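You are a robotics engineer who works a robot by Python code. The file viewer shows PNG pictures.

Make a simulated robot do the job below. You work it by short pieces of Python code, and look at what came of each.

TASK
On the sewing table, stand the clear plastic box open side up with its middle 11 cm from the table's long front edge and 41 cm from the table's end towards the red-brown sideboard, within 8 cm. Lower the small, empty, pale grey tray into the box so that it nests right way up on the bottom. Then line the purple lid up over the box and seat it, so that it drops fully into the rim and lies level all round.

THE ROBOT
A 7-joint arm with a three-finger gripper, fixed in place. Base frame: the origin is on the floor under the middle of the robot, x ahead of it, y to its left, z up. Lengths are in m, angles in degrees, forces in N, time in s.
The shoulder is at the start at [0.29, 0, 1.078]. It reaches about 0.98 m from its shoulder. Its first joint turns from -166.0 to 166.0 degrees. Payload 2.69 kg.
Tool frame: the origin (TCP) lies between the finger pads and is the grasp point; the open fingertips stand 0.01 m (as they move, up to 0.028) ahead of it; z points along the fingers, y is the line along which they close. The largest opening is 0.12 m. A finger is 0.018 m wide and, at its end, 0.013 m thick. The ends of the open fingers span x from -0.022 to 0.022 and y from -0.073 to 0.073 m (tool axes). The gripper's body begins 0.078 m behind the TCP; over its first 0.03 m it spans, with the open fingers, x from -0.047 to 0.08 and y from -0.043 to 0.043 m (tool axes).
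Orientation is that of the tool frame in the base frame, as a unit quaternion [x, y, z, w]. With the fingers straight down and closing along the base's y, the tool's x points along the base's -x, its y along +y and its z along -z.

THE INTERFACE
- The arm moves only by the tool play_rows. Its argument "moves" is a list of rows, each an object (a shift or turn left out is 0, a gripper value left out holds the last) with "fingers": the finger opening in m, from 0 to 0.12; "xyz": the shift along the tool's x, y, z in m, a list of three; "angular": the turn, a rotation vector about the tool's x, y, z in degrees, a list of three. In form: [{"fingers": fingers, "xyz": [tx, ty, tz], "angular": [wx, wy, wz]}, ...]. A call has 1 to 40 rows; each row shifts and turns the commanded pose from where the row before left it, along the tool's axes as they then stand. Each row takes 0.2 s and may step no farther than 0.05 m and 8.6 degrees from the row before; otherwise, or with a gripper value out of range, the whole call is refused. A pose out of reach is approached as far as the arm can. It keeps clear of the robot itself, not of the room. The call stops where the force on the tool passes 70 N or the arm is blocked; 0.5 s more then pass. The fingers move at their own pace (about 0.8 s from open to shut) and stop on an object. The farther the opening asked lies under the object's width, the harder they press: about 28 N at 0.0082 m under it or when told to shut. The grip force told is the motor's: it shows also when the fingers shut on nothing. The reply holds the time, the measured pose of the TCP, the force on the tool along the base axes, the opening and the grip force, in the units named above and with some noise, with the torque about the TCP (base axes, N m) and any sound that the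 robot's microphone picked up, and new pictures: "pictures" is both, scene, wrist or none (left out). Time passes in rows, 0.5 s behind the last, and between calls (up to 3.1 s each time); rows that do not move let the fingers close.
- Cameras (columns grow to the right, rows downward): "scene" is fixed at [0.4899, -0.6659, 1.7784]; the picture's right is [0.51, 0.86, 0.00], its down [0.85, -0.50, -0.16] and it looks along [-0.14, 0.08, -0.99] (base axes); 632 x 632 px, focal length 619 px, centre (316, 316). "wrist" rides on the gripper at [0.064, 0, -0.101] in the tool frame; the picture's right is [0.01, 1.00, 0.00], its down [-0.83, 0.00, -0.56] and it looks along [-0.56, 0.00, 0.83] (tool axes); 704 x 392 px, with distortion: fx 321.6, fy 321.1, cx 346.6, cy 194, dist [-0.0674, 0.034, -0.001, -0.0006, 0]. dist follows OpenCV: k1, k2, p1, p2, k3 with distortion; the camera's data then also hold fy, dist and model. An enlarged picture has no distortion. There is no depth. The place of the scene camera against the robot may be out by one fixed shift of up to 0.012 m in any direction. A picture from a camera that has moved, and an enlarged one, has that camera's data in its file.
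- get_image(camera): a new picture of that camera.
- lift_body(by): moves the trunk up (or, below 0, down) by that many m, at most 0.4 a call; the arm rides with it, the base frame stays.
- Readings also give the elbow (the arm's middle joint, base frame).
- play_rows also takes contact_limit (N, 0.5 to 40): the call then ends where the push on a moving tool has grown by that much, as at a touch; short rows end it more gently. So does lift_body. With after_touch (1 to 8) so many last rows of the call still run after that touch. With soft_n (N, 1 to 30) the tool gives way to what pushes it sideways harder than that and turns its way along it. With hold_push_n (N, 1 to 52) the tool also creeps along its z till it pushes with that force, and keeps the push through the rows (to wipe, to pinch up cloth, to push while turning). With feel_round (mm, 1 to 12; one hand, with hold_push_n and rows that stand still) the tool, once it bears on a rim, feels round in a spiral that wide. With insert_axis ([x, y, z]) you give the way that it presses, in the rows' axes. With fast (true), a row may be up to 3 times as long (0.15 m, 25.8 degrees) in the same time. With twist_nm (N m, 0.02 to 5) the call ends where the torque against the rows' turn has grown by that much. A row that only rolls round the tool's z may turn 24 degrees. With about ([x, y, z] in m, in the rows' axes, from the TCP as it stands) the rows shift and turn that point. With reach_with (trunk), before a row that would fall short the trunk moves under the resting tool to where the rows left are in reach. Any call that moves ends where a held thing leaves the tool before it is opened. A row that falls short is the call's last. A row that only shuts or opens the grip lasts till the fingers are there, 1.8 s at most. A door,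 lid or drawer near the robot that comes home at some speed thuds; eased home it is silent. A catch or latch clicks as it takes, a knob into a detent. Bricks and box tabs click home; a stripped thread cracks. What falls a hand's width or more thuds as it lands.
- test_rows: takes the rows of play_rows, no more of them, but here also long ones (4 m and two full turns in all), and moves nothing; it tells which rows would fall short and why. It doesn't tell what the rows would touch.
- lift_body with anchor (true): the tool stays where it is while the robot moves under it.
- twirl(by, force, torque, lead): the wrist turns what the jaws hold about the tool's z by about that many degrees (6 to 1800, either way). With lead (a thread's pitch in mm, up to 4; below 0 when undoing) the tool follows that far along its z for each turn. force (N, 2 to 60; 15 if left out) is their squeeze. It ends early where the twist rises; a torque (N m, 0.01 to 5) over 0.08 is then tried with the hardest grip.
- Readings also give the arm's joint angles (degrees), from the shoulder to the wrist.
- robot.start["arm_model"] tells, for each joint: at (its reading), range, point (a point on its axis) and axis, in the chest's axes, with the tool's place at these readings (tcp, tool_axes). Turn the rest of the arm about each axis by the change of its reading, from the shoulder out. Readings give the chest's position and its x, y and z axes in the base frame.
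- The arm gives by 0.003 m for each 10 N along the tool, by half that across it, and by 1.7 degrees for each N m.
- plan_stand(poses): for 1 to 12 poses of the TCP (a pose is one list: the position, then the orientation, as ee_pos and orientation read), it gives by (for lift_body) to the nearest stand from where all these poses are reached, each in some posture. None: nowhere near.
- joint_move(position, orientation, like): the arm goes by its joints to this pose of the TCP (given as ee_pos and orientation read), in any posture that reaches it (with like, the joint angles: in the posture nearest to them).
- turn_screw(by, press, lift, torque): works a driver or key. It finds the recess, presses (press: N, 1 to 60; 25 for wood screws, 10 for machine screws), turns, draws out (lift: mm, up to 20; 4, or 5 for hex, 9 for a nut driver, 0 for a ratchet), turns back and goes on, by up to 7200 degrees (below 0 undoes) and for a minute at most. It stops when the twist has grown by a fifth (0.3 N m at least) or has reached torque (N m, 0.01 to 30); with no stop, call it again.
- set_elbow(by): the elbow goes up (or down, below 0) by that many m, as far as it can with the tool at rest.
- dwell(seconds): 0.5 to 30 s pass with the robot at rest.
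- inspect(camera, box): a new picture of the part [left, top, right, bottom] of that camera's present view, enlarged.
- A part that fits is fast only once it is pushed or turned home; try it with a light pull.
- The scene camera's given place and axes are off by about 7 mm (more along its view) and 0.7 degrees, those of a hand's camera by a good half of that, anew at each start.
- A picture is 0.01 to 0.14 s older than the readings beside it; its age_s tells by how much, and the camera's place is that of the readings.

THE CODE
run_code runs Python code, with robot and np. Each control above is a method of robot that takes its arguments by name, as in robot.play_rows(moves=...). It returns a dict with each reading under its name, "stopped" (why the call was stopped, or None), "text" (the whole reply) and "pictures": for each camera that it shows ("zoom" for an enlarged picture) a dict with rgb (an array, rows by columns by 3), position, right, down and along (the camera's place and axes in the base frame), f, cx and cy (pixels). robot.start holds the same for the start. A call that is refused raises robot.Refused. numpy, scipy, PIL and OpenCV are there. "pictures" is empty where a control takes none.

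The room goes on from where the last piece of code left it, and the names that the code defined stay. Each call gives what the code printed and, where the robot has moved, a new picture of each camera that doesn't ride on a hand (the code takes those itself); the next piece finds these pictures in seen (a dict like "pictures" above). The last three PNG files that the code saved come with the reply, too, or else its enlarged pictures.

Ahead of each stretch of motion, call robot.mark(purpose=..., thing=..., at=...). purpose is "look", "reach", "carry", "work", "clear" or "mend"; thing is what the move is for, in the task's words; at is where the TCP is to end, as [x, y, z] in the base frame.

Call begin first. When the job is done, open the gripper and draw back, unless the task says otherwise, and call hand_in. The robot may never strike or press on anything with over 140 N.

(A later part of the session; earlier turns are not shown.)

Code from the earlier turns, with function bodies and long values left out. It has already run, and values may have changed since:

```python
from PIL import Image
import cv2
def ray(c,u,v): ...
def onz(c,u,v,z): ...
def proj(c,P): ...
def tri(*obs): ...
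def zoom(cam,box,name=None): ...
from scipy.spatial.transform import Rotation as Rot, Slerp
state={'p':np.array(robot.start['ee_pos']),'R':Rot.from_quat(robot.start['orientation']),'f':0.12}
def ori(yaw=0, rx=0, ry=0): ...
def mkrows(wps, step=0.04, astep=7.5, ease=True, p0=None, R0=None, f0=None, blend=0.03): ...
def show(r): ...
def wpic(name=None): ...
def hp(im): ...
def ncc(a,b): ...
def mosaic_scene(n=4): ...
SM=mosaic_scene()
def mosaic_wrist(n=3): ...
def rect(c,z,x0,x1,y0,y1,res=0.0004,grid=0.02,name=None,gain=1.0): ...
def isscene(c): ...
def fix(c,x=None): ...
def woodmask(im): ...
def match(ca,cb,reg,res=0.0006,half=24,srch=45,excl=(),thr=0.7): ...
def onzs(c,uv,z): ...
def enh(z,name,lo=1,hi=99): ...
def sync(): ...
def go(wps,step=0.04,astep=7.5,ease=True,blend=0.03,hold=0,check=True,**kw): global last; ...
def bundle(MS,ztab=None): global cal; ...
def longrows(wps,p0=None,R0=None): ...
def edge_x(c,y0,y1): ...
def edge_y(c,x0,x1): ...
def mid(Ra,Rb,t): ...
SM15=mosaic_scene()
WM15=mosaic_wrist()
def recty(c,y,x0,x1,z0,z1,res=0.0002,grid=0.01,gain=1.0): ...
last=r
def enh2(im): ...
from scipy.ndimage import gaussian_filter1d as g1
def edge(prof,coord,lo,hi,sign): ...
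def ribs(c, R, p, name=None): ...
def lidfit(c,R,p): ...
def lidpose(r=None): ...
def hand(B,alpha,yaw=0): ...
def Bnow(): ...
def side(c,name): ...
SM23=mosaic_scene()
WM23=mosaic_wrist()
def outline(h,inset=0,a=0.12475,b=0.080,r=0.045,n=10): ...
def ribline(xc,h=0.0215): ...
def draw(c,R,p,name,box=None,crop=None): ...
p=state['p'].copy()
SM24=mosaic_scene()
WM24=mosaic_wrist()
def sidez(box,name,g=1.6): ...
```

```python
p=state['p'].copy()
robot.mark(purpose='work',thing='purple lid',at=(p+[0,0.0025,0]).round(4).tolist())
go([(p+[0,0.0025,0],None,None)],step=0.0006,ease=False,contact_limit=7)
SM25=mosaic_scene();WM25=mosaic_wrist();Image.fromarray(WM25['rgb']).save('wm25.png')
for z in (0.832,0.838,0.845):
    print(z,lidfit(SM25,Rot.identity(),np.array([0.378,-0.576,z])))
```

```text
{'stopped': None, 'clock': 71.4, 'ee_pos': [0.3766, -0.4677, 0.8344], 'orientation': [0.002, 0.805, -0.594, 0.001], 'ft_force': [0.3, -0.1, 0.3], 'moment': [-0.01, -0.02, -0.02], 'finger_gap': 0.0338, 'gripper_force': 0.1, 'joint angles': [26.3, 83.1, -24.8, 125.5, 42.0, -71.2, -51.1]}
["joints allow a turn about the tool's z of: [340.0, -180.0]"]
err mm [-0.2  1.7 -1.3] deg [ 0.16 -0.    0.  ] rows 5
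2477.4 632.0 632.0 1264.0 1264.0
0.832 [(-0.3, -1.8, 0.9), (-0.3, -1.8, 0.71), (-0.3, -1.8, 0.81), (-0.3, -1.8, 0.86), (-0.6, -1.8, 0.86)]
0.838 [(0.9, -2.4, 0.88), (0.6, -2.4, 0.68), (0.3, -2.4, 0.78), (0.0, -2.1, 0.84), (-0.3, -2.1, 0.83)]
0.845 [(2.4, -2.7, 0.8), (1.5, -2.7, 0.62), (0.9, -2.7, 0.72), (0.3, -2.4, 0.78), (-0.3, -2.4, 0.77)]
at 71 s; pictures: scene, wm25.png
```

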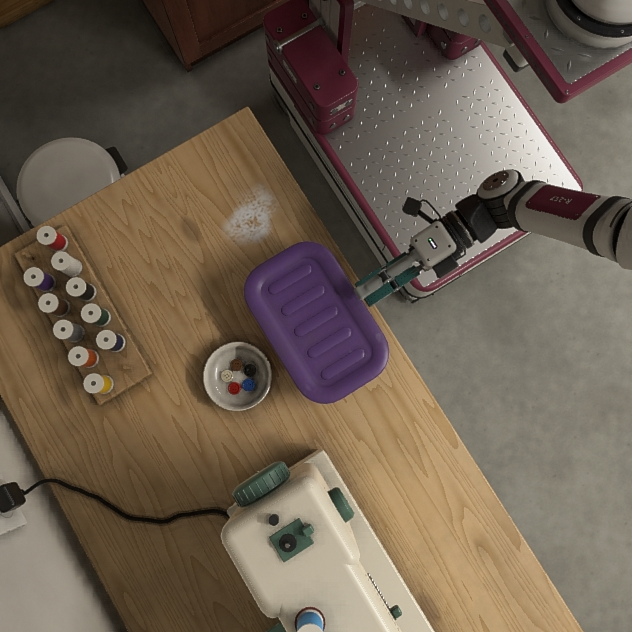

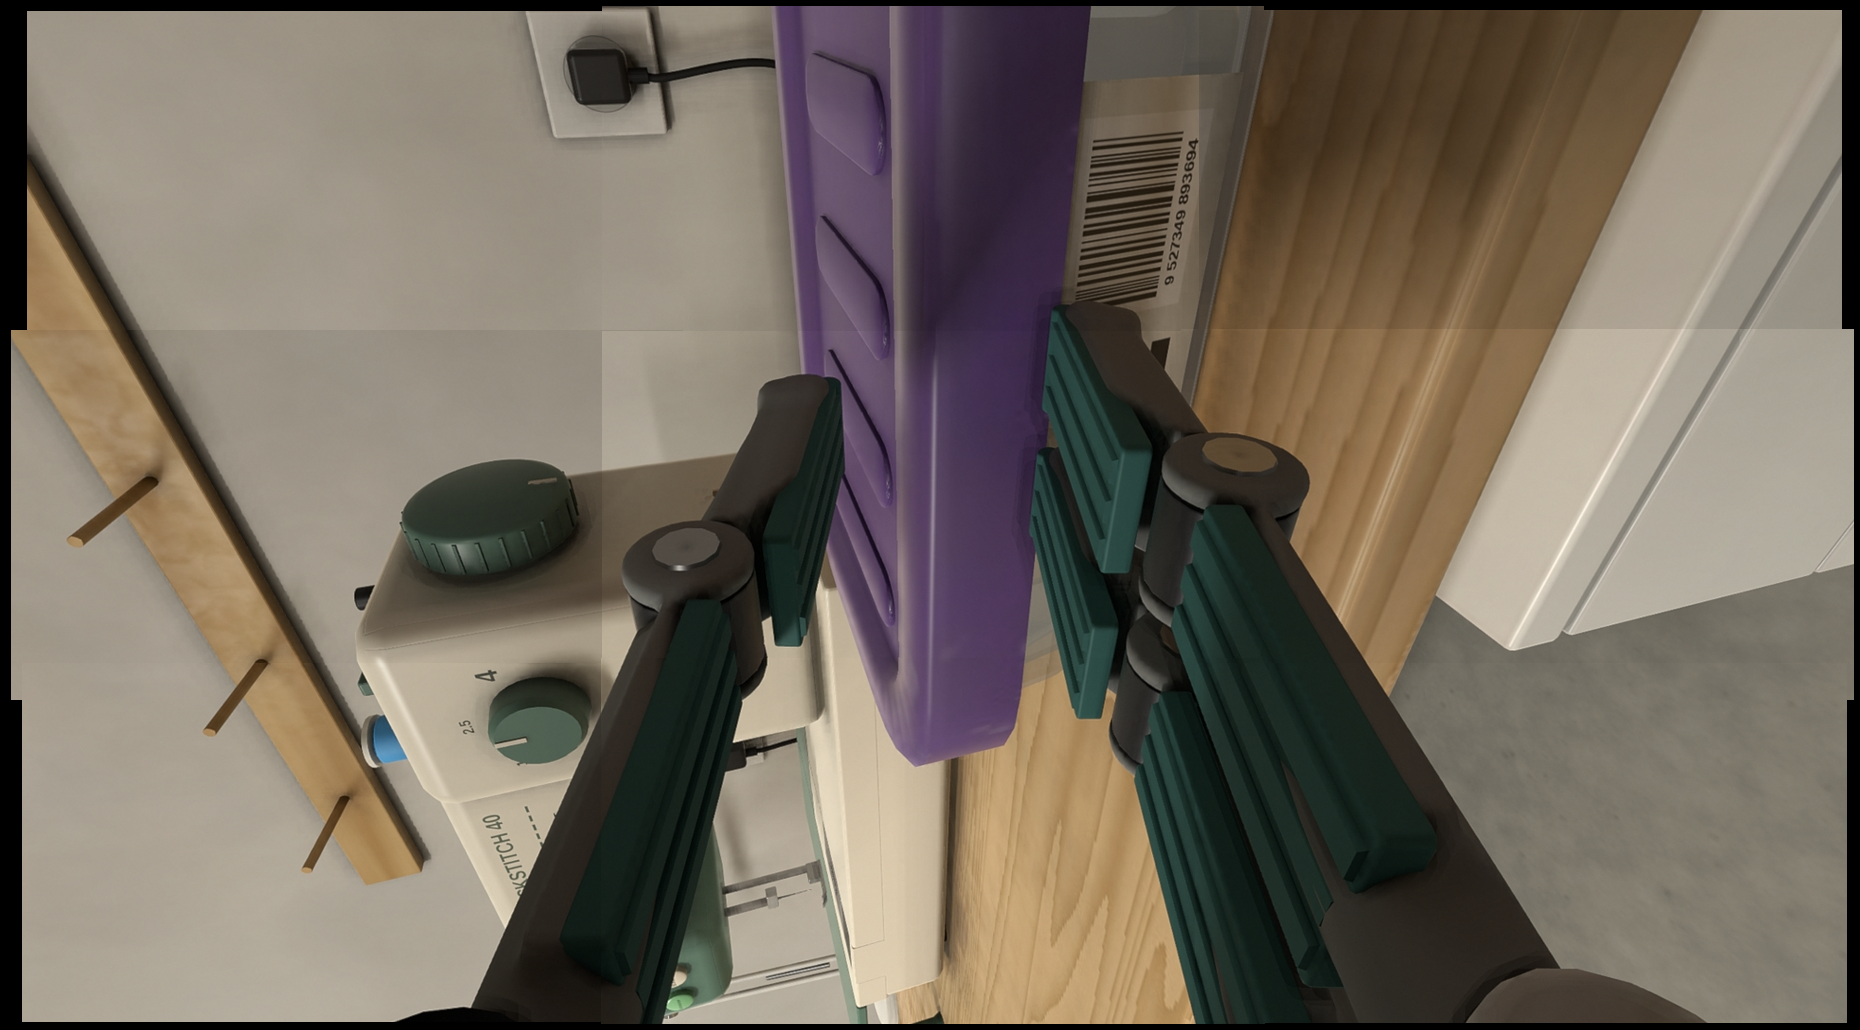

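```python
def fitlid(W,S,p0,name=None):
    # ribs and groove, unwarped through the lid's plane, must agree between hand camera and the reference picture
    res=0.0003
    def edgeB(R,p):
        out=[]
        for x in (-0.06,-0.045,-0.035,0.045,0.06,0.075):
            hs=np.arange(-0.006,0.006,0.0001);P=p+R.apply(np.c_[np.full(len(hs),x),np.full(len(hs),0.080),hs])
            uv=(proj(fix(W),P)-0.5).astype(np.float32);v=cv2.remap(W['rgb'],uv[:,0][None],uv[:,1][None],cv2.INTER_LINEAR)[0].astype(float)
            pur=(v[:,2]+1)/(v[:,1]+1);d=g1(pur,2,order=1);out.append(round(hs[np.argmax(d)]*1000,1))
        return out
    def edgeT(R,p):
        out=[]
        for x in (-0.06,-0.04,-0.02,0,0.02,0.04,0.06):
            hs=np.arange(-0.008,0.008,0.0001);P=p+R.apply(np.c_[np.full(len(hs),x),np.full(len(hs),-0.072),0.0245+hs])
            uv=(proj(fix(W),P)-0.5).astype(np.float32);v=cv2.remap(W['rgb'],uv[:,0][None],uv[:,1][None],cv2.INTER_LINEAR)[0].astype(float)
            pur=(v[:,2]+1)/(v[:,1]+1);d=-g1(pur,2,order=1);out.append(round(hs[np.argmax(d)]*1000,1))
        return out
    R=Rot.identity();print('near bottom edge mm',edgeB(R,p0),'far top edge mm',edgeT(R,p0))
    if name: draw(W,R,p0,name,crop=(600,0,1400,900))
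fitlid(WM25,SM25,np.array([0.3777,-0.5775,0.808]),'a.png')
print('label',onz(fix(WM25),1241,73,0.7595))
print('reference, lid on the table');fitlid(WM15,SM15,np.array([0.1022,-0.521,0.7505]))
```

```text
near bottom edge mm [np.float64(-1.7), np.float64(-1.8), np.float64(-1.8), np.float64(-1.8), np.float64(-1.8), np.float64(-1.6)] far top edge mm [np.float64(-8.0), np.float64(-4.3), np.float64(-3.7), np.float64(-3.9), np.float64(-3.7), np.float64(-4.0), np.float64(6.5)]
label [ 0.32565613 -0.5249631   0.7595    ]
reference, lid on the table
near bottom edge mm [np.float64(-0.1), np.float64(-0.1), np.float64(0.1), np.float64(0.6), np.float64(0.3), np.float64(0.8)] far top edge mm [np.float64(-8.0), np.float64(-1.3), np.float64(-4.0), np.float64(-0.4), np.float64(-0.2), np.float64(-3.8), np.float64(-0.6)]
at 71 s; pictures: a.png
```

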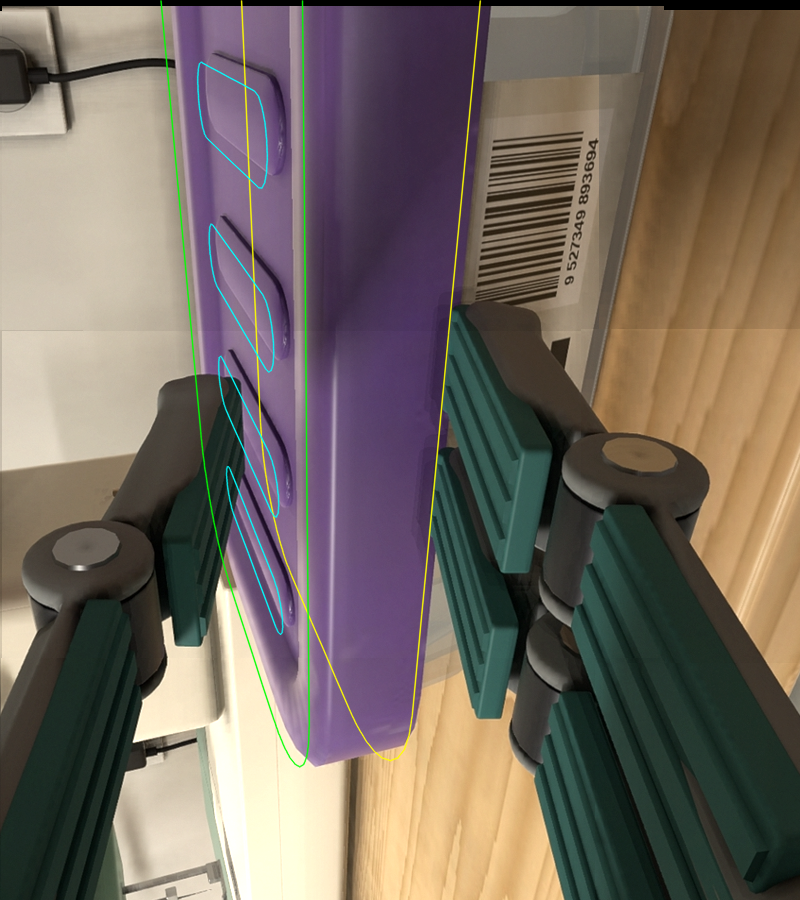

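```python
sync();p=state['p'].copy()
for tilt in (0,-10,-20,-30):
    Rv=ori(0,tilt);zv=Rv.apply([0,0,1]);pp=np.array([0.3777,-0.5777,0.830])-0.028*zv
    wps=[(p+[0,0.014,0.012],None,0.034),((0.377,-0.475,0.89),ori(0,-55),0.015),((0.3777,-0.54,0.895),ori(0,tilt-14),0.004),(pp+[0,0,0.014],Rv,0.004)]
    rows,_=mkrows(wps+[(pp-[0,0,0.01],Rv,None),(pp+[0,0.05,0.13],Rv,0.08)],step=0.03,astep=7,blend=0.015)
    t=robot.test_rows(moves=rows)['text'];print(tilt,t)
    if 'every row' in t: break
assert 'every row' in t
robot.mark(purpose='reach',thing='purple lid',at=pp.round(4).tolist())
go(wps,step=0.03,astep=7,blend=0.015)
SM26=mosaic_scene();WM26=mosaic_wrist();Image.fromarray(WM26['rgb']).save('wm26.png')
```

```text
0 every row is in reach
{'stopped': None, 'clock': 74.8, 'ee_pos': [0.379, -0.5795, 0.8737], 'orientation': [0.0, 1.0, 0.0, -0.002], 'ft_force': [1.2, -0.5, 0.1], 'moment': [-0.03, 0.01, -0.02], 'finger_gap': 0.0039, 'gripper_force': 0.1, 'joint angles': [78.3, 59.1, 7.5, 82.8, -10.7, 38.7, -66.0]}
["joints allow a turn about the tool's z of: [290.0, -140.0]"]
err mm [ 1.3 -1.8  1.7] deg [0.   0.23 0.  ] rows 13
2477.4 632.0 632.0 1264.0 1264.0
at 75 s; pictures: scene, wm26.png
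```

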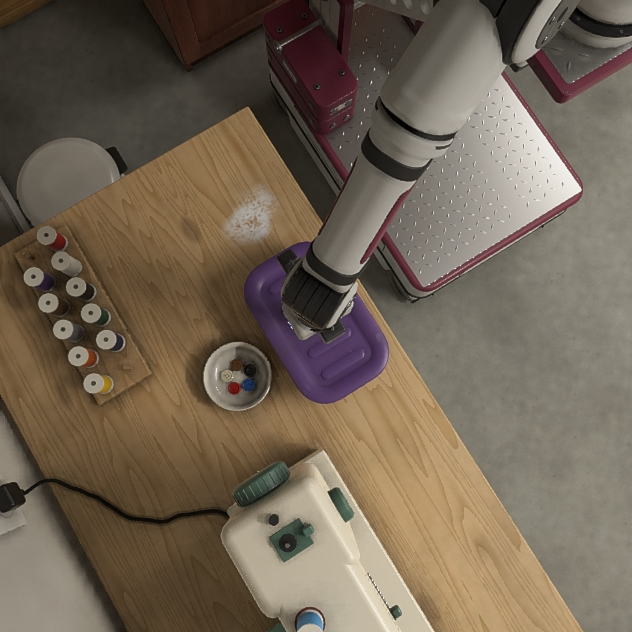

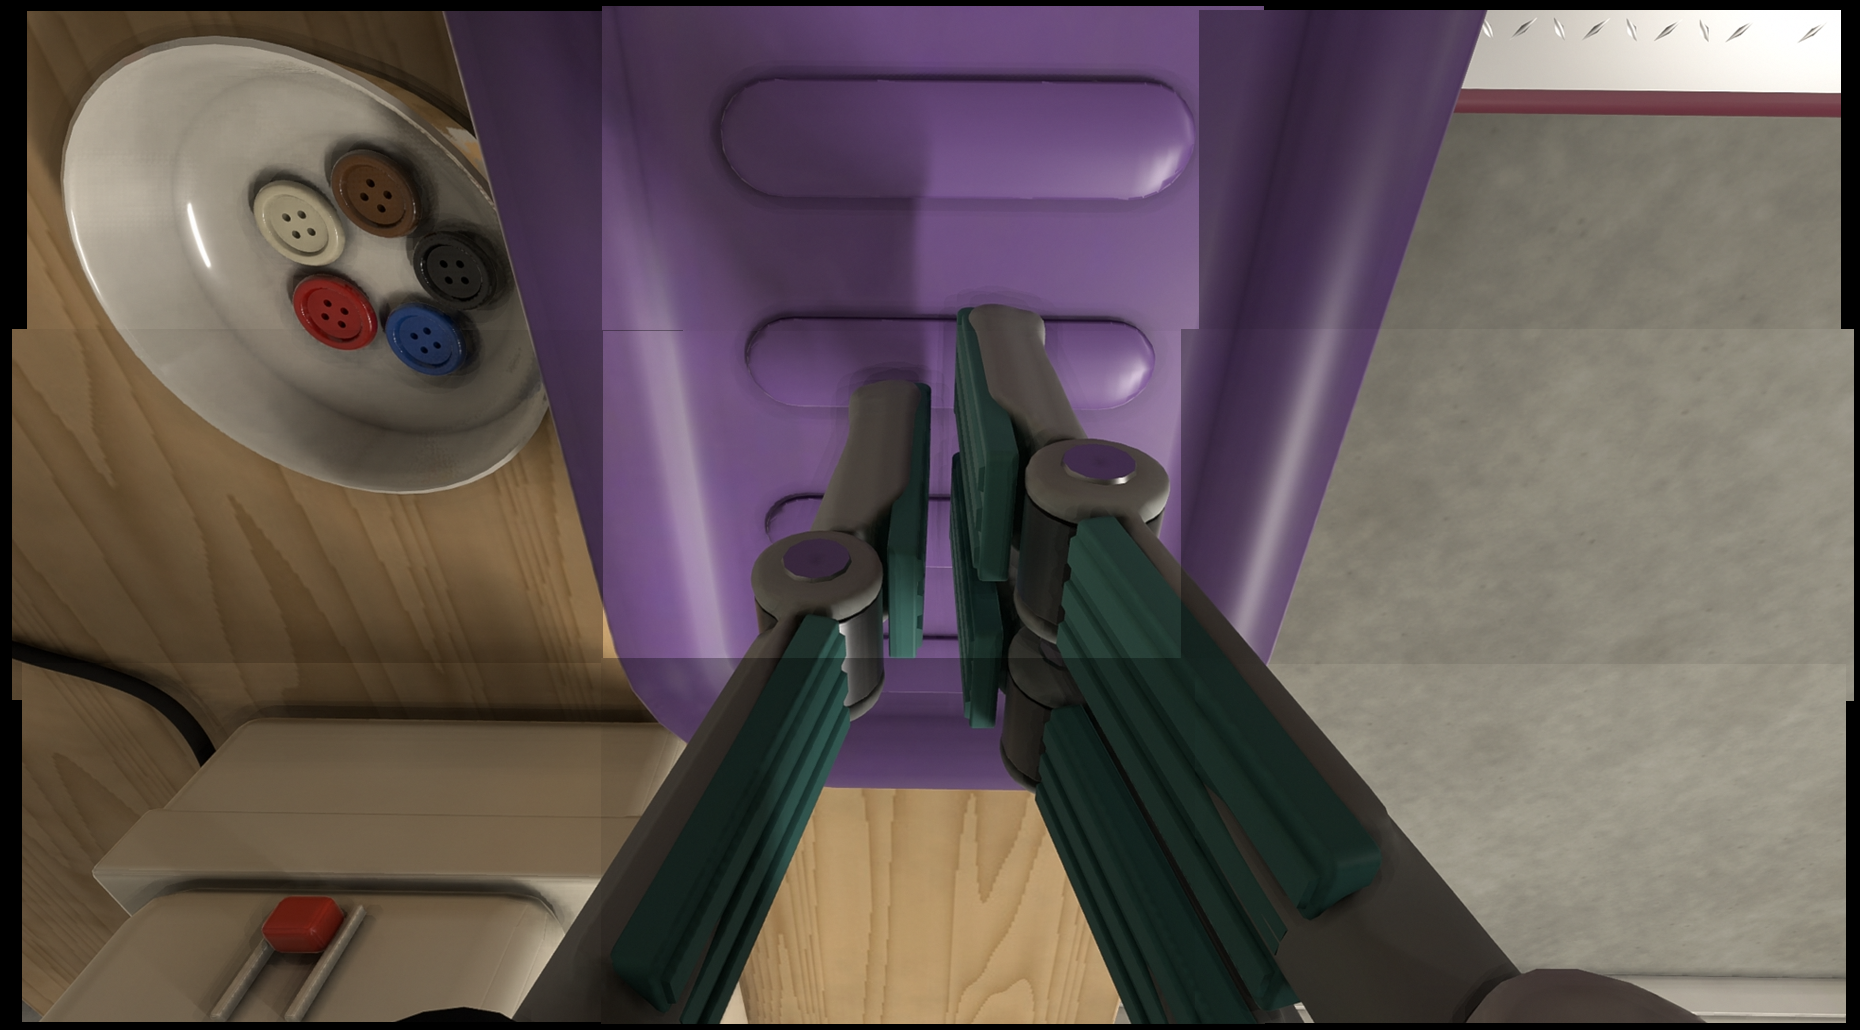

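```python
robot.mark(purpose='work',thing='purple lid',at=[0.3777,-0.5777,0.855])
go([((0.377,-0.5765,0.843),None,None)],step=0.003,contact_limit=20)
print(last['text'])
WM27=mosaic_wrist();SM27=mosaic_scene()
Image.fromarray(np.vstack([rect(fix(c),0.828,0.30,0.53,-0.68,-0.48,res=0.0004,gain=1.2) for c in (WM26,WM27)])).save('cmp.png')
```

```text
{'stopped': None, 'clock': 77.5, 'ee_pos': [0.376, -0.5782, 0.8508], 'orientation': [0.0, 1.0, -0.001, -0.001], 'ft_force': [-3.2, 4.0, 16.8], 'moment': [0.15, 0.03, 0.06], 'finger_gap': 0.0001, 'gripper_force': 1.4, 'joint angles': [78.3, 61.4, 7.2, 82.3, -10.9, 36.8, -66.1]}
["joints allow a turn about the tool's z of: [290.0, -140.0]"]
err mm [-1.  -1.7  7.8] deg [-0.11  0.11  0.  ] rows 12
clock: 77.5
ee_pos: [0.376, -0.5782, 0.8508]
orientation: [0.0, 1.0, -0.001, -0.001]
ft_force: [-3.2, 4.0, 16.8]
moment: [0.15, 0.03, 0.06]
finger_gap: 0.0001
gripper_force: 1.4
joint angles: [78.3, 61.4, 7.2, 82.3, -10.9, 36.8, -66.1]
elbow: [0.2888, -0.3519, 1.3442]
joints allow a turn about the tool's z of: [290.0, -140.0]
trunk travel left (down, up): [-0.486, 0.1]
chest position: [0.2087, -0.0001, 1.188]
chest axes: [[1.0, 0.0, 0.0], [0.0, 1.0, 0.0004], [0.0, -0.0004, 1.0]]
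2477.4 632.0 632.0 1264.0 1264.0
at 78 s; pictures: scene, cmp.png
```

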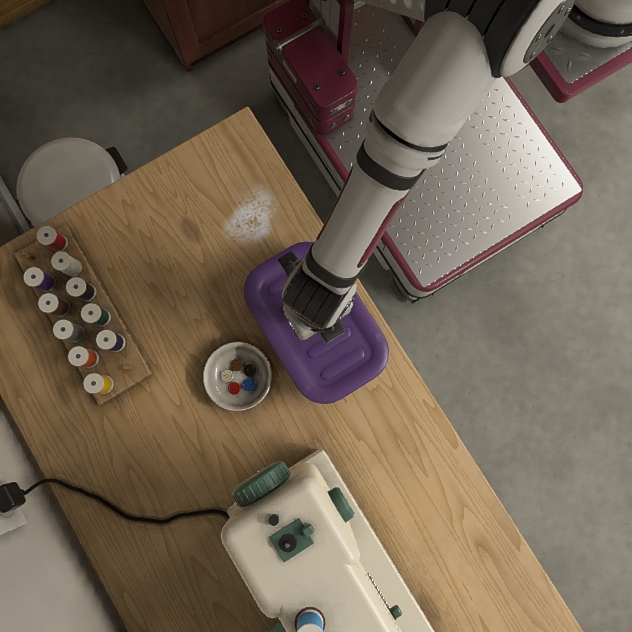

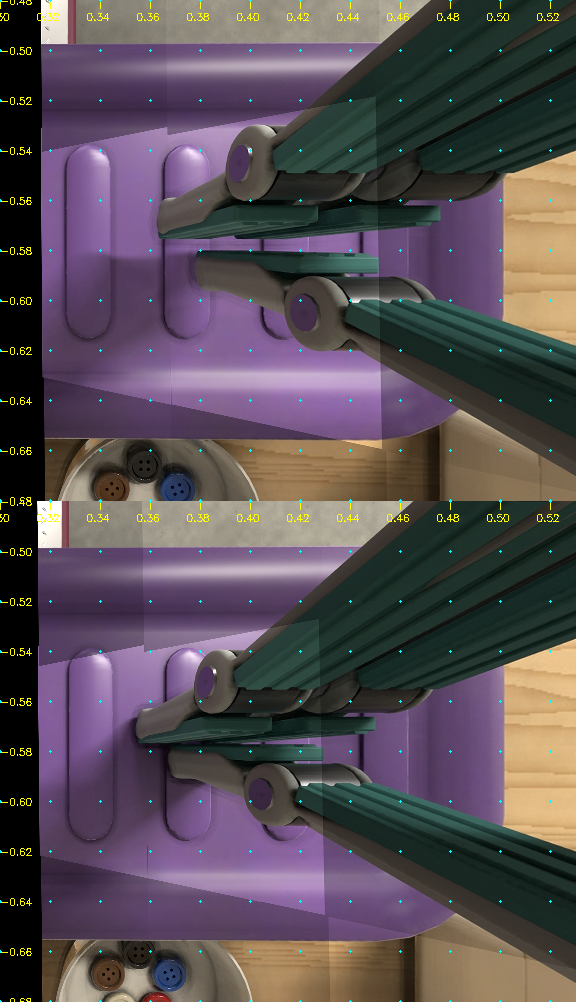

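```python
robot.mark(purpose='clear',thing='purple lid',at=[0.36,-0.42,1.0])
state['f']=0.004
go([((0.377,-0.575,0.91),None,0.02),((0.36,-0.42,1.0),None,0.11)],step=0.035)
SM28=mosaic_scene();WM28=mosaic_wrist()
for z in (0.822,0.827,0.832):
    print(z,lidfit(SM28,Rot.identity(),np.array([0.3777,-0.5777,z])))
print('table end',edge_x(SM28,-0.75,-0.55),'front',edge_y(SM28,0.0,0.15))
Image.fromarray(np.hstack([rect(fix(c),0.76,-0.1,0.7,-1.0,-0.44,res=0.0012,grid=0.1,gain=1.2) for c in (SM,SM28)])).save('cmp.png')
Image.fromarray(WM28['rgb']).save('wm28.png')
```

```text
{'stopped': None, 'clock': 79.9, 'ee_pos': [0.3593, -0.4186, 1.0004], 'orientation': [0.0, 1.0, -0.001, 0.002], 'ft_force': [-0.4, 0.2, 0.0], 'moment': [-0.02, 0.0, 0.0], 'finger_gap': 0.1106, 'gripper_force': 0.1, 'joint angles': [77.9, 29.8, 9.2, 118.4, -8.3, 32.1, -62.8]}
["joints allow a turn about the tool's z of: [300.0, -160.0]"]
err mm [-0.7  1.4  0.4] deg [-0.11 -0.23  0.  ] rows 9
2477.4 632.0 632.0 1264.0 1264.0
0.822 [(-1.5, 1.2, 0.91), (-1.2, 1.2, 0.7), (-0.9, 1.2, 0.81), (-0.6, 1.2, 0.84), (-0.3, 1.5, 0.84)]
0.827 [(-0.6, 0.9, 0.93), (-0.6, 0.9, 0.72), (-0.6, 0.9, 0.81), (-0.3, 0.9, 0.87), (-0.3, 0.9, 0.87)]
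0.832 [(0.3, 0.6, 0.92), (0.0, 0.6, 0.7), (0.0, 0.6, 0.82), (0.0, 0.6, 0.87), (-0.3, 0.6, 0.86)]
table end -0.028200000000000003 front -0.4696
at 80 s; pictures: scene, cmp.png, wm28.png
```

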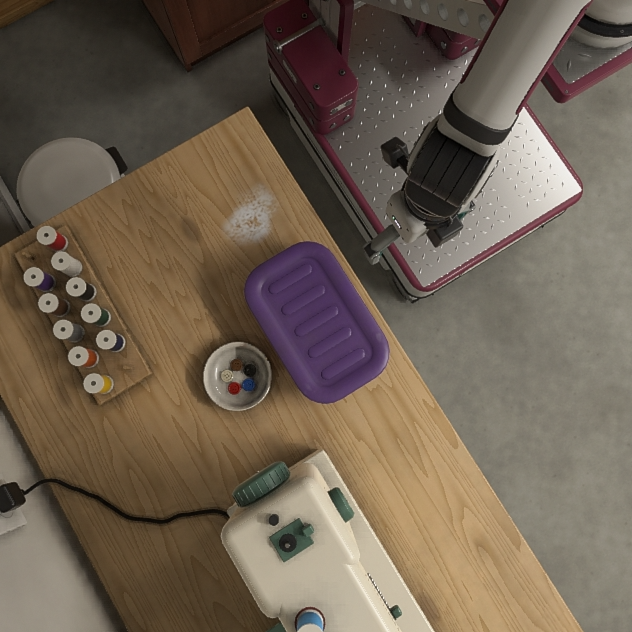

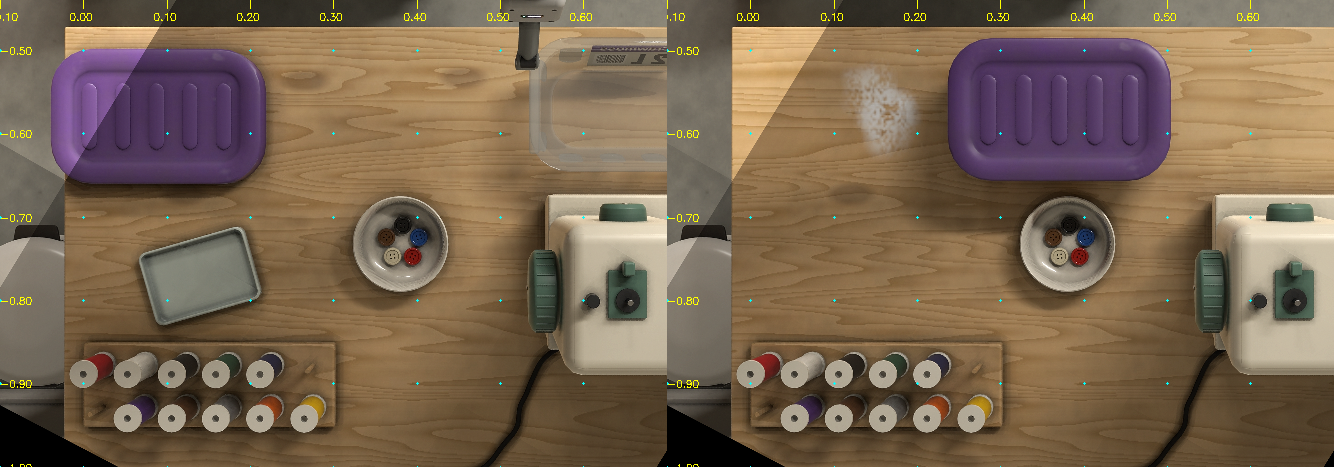

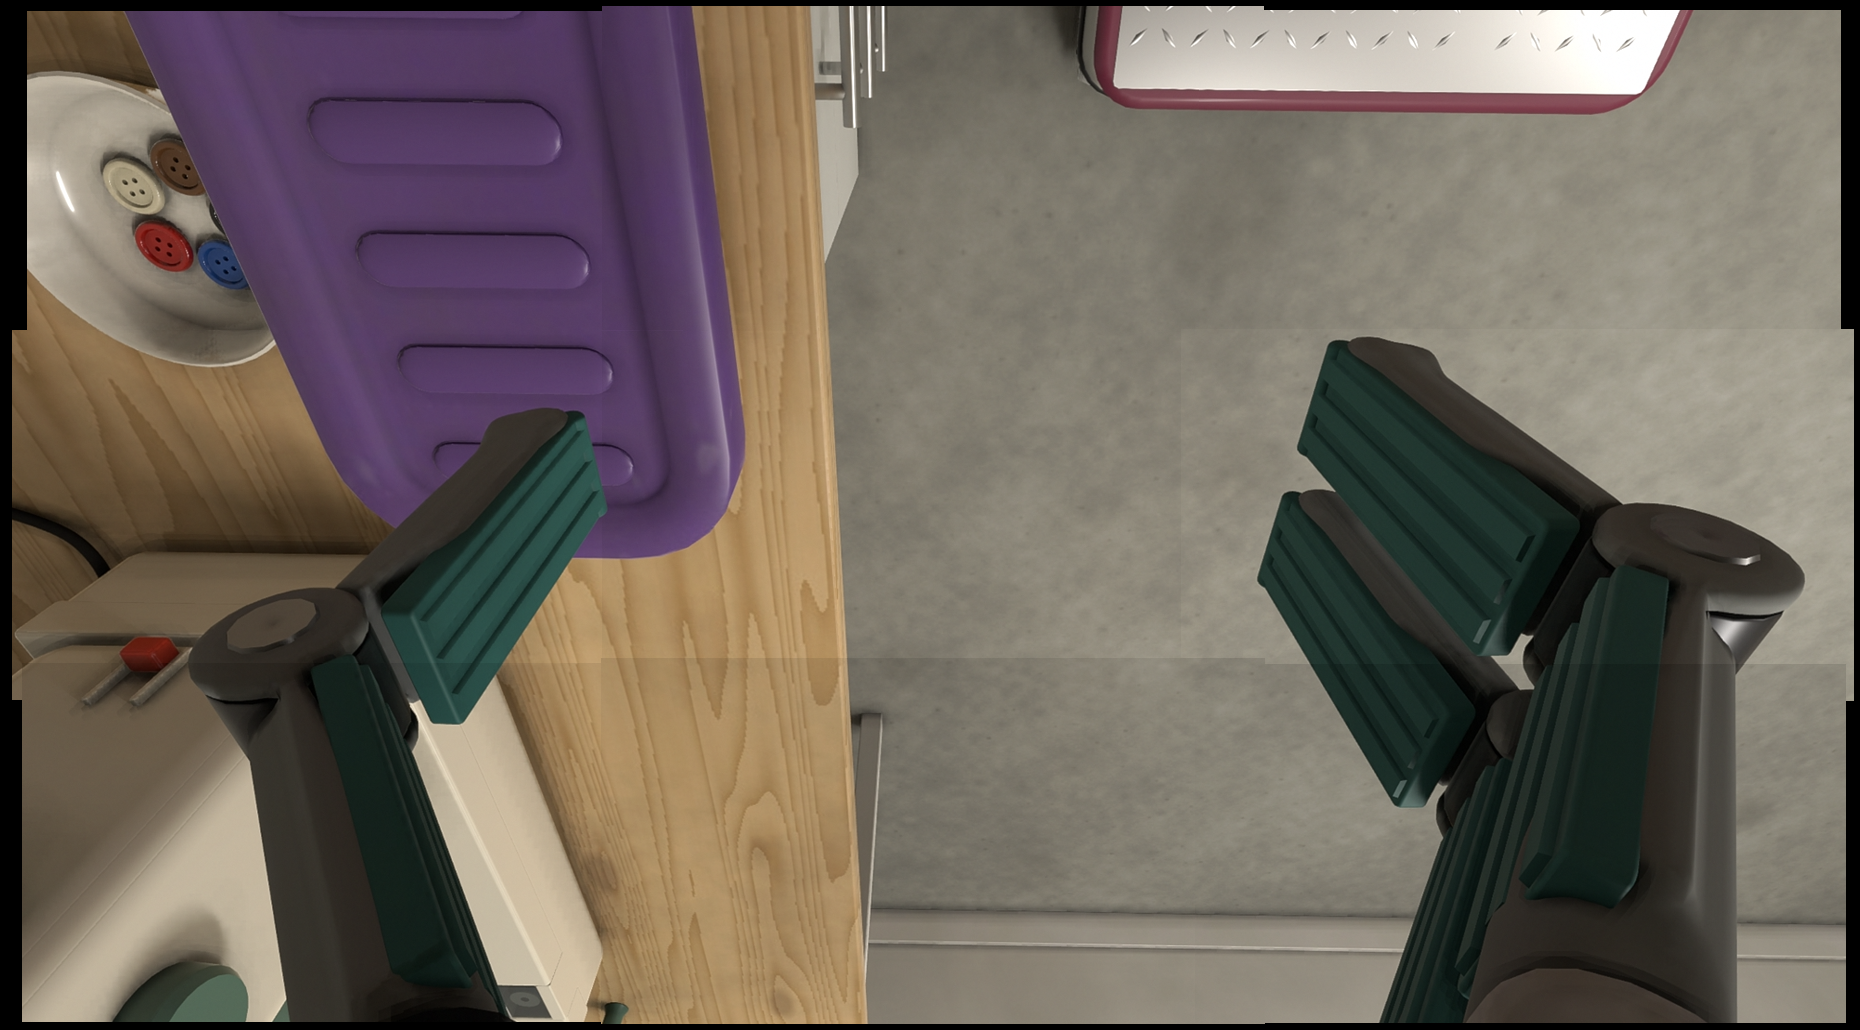

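Request:
hand_in()

```text
Handed in.
```

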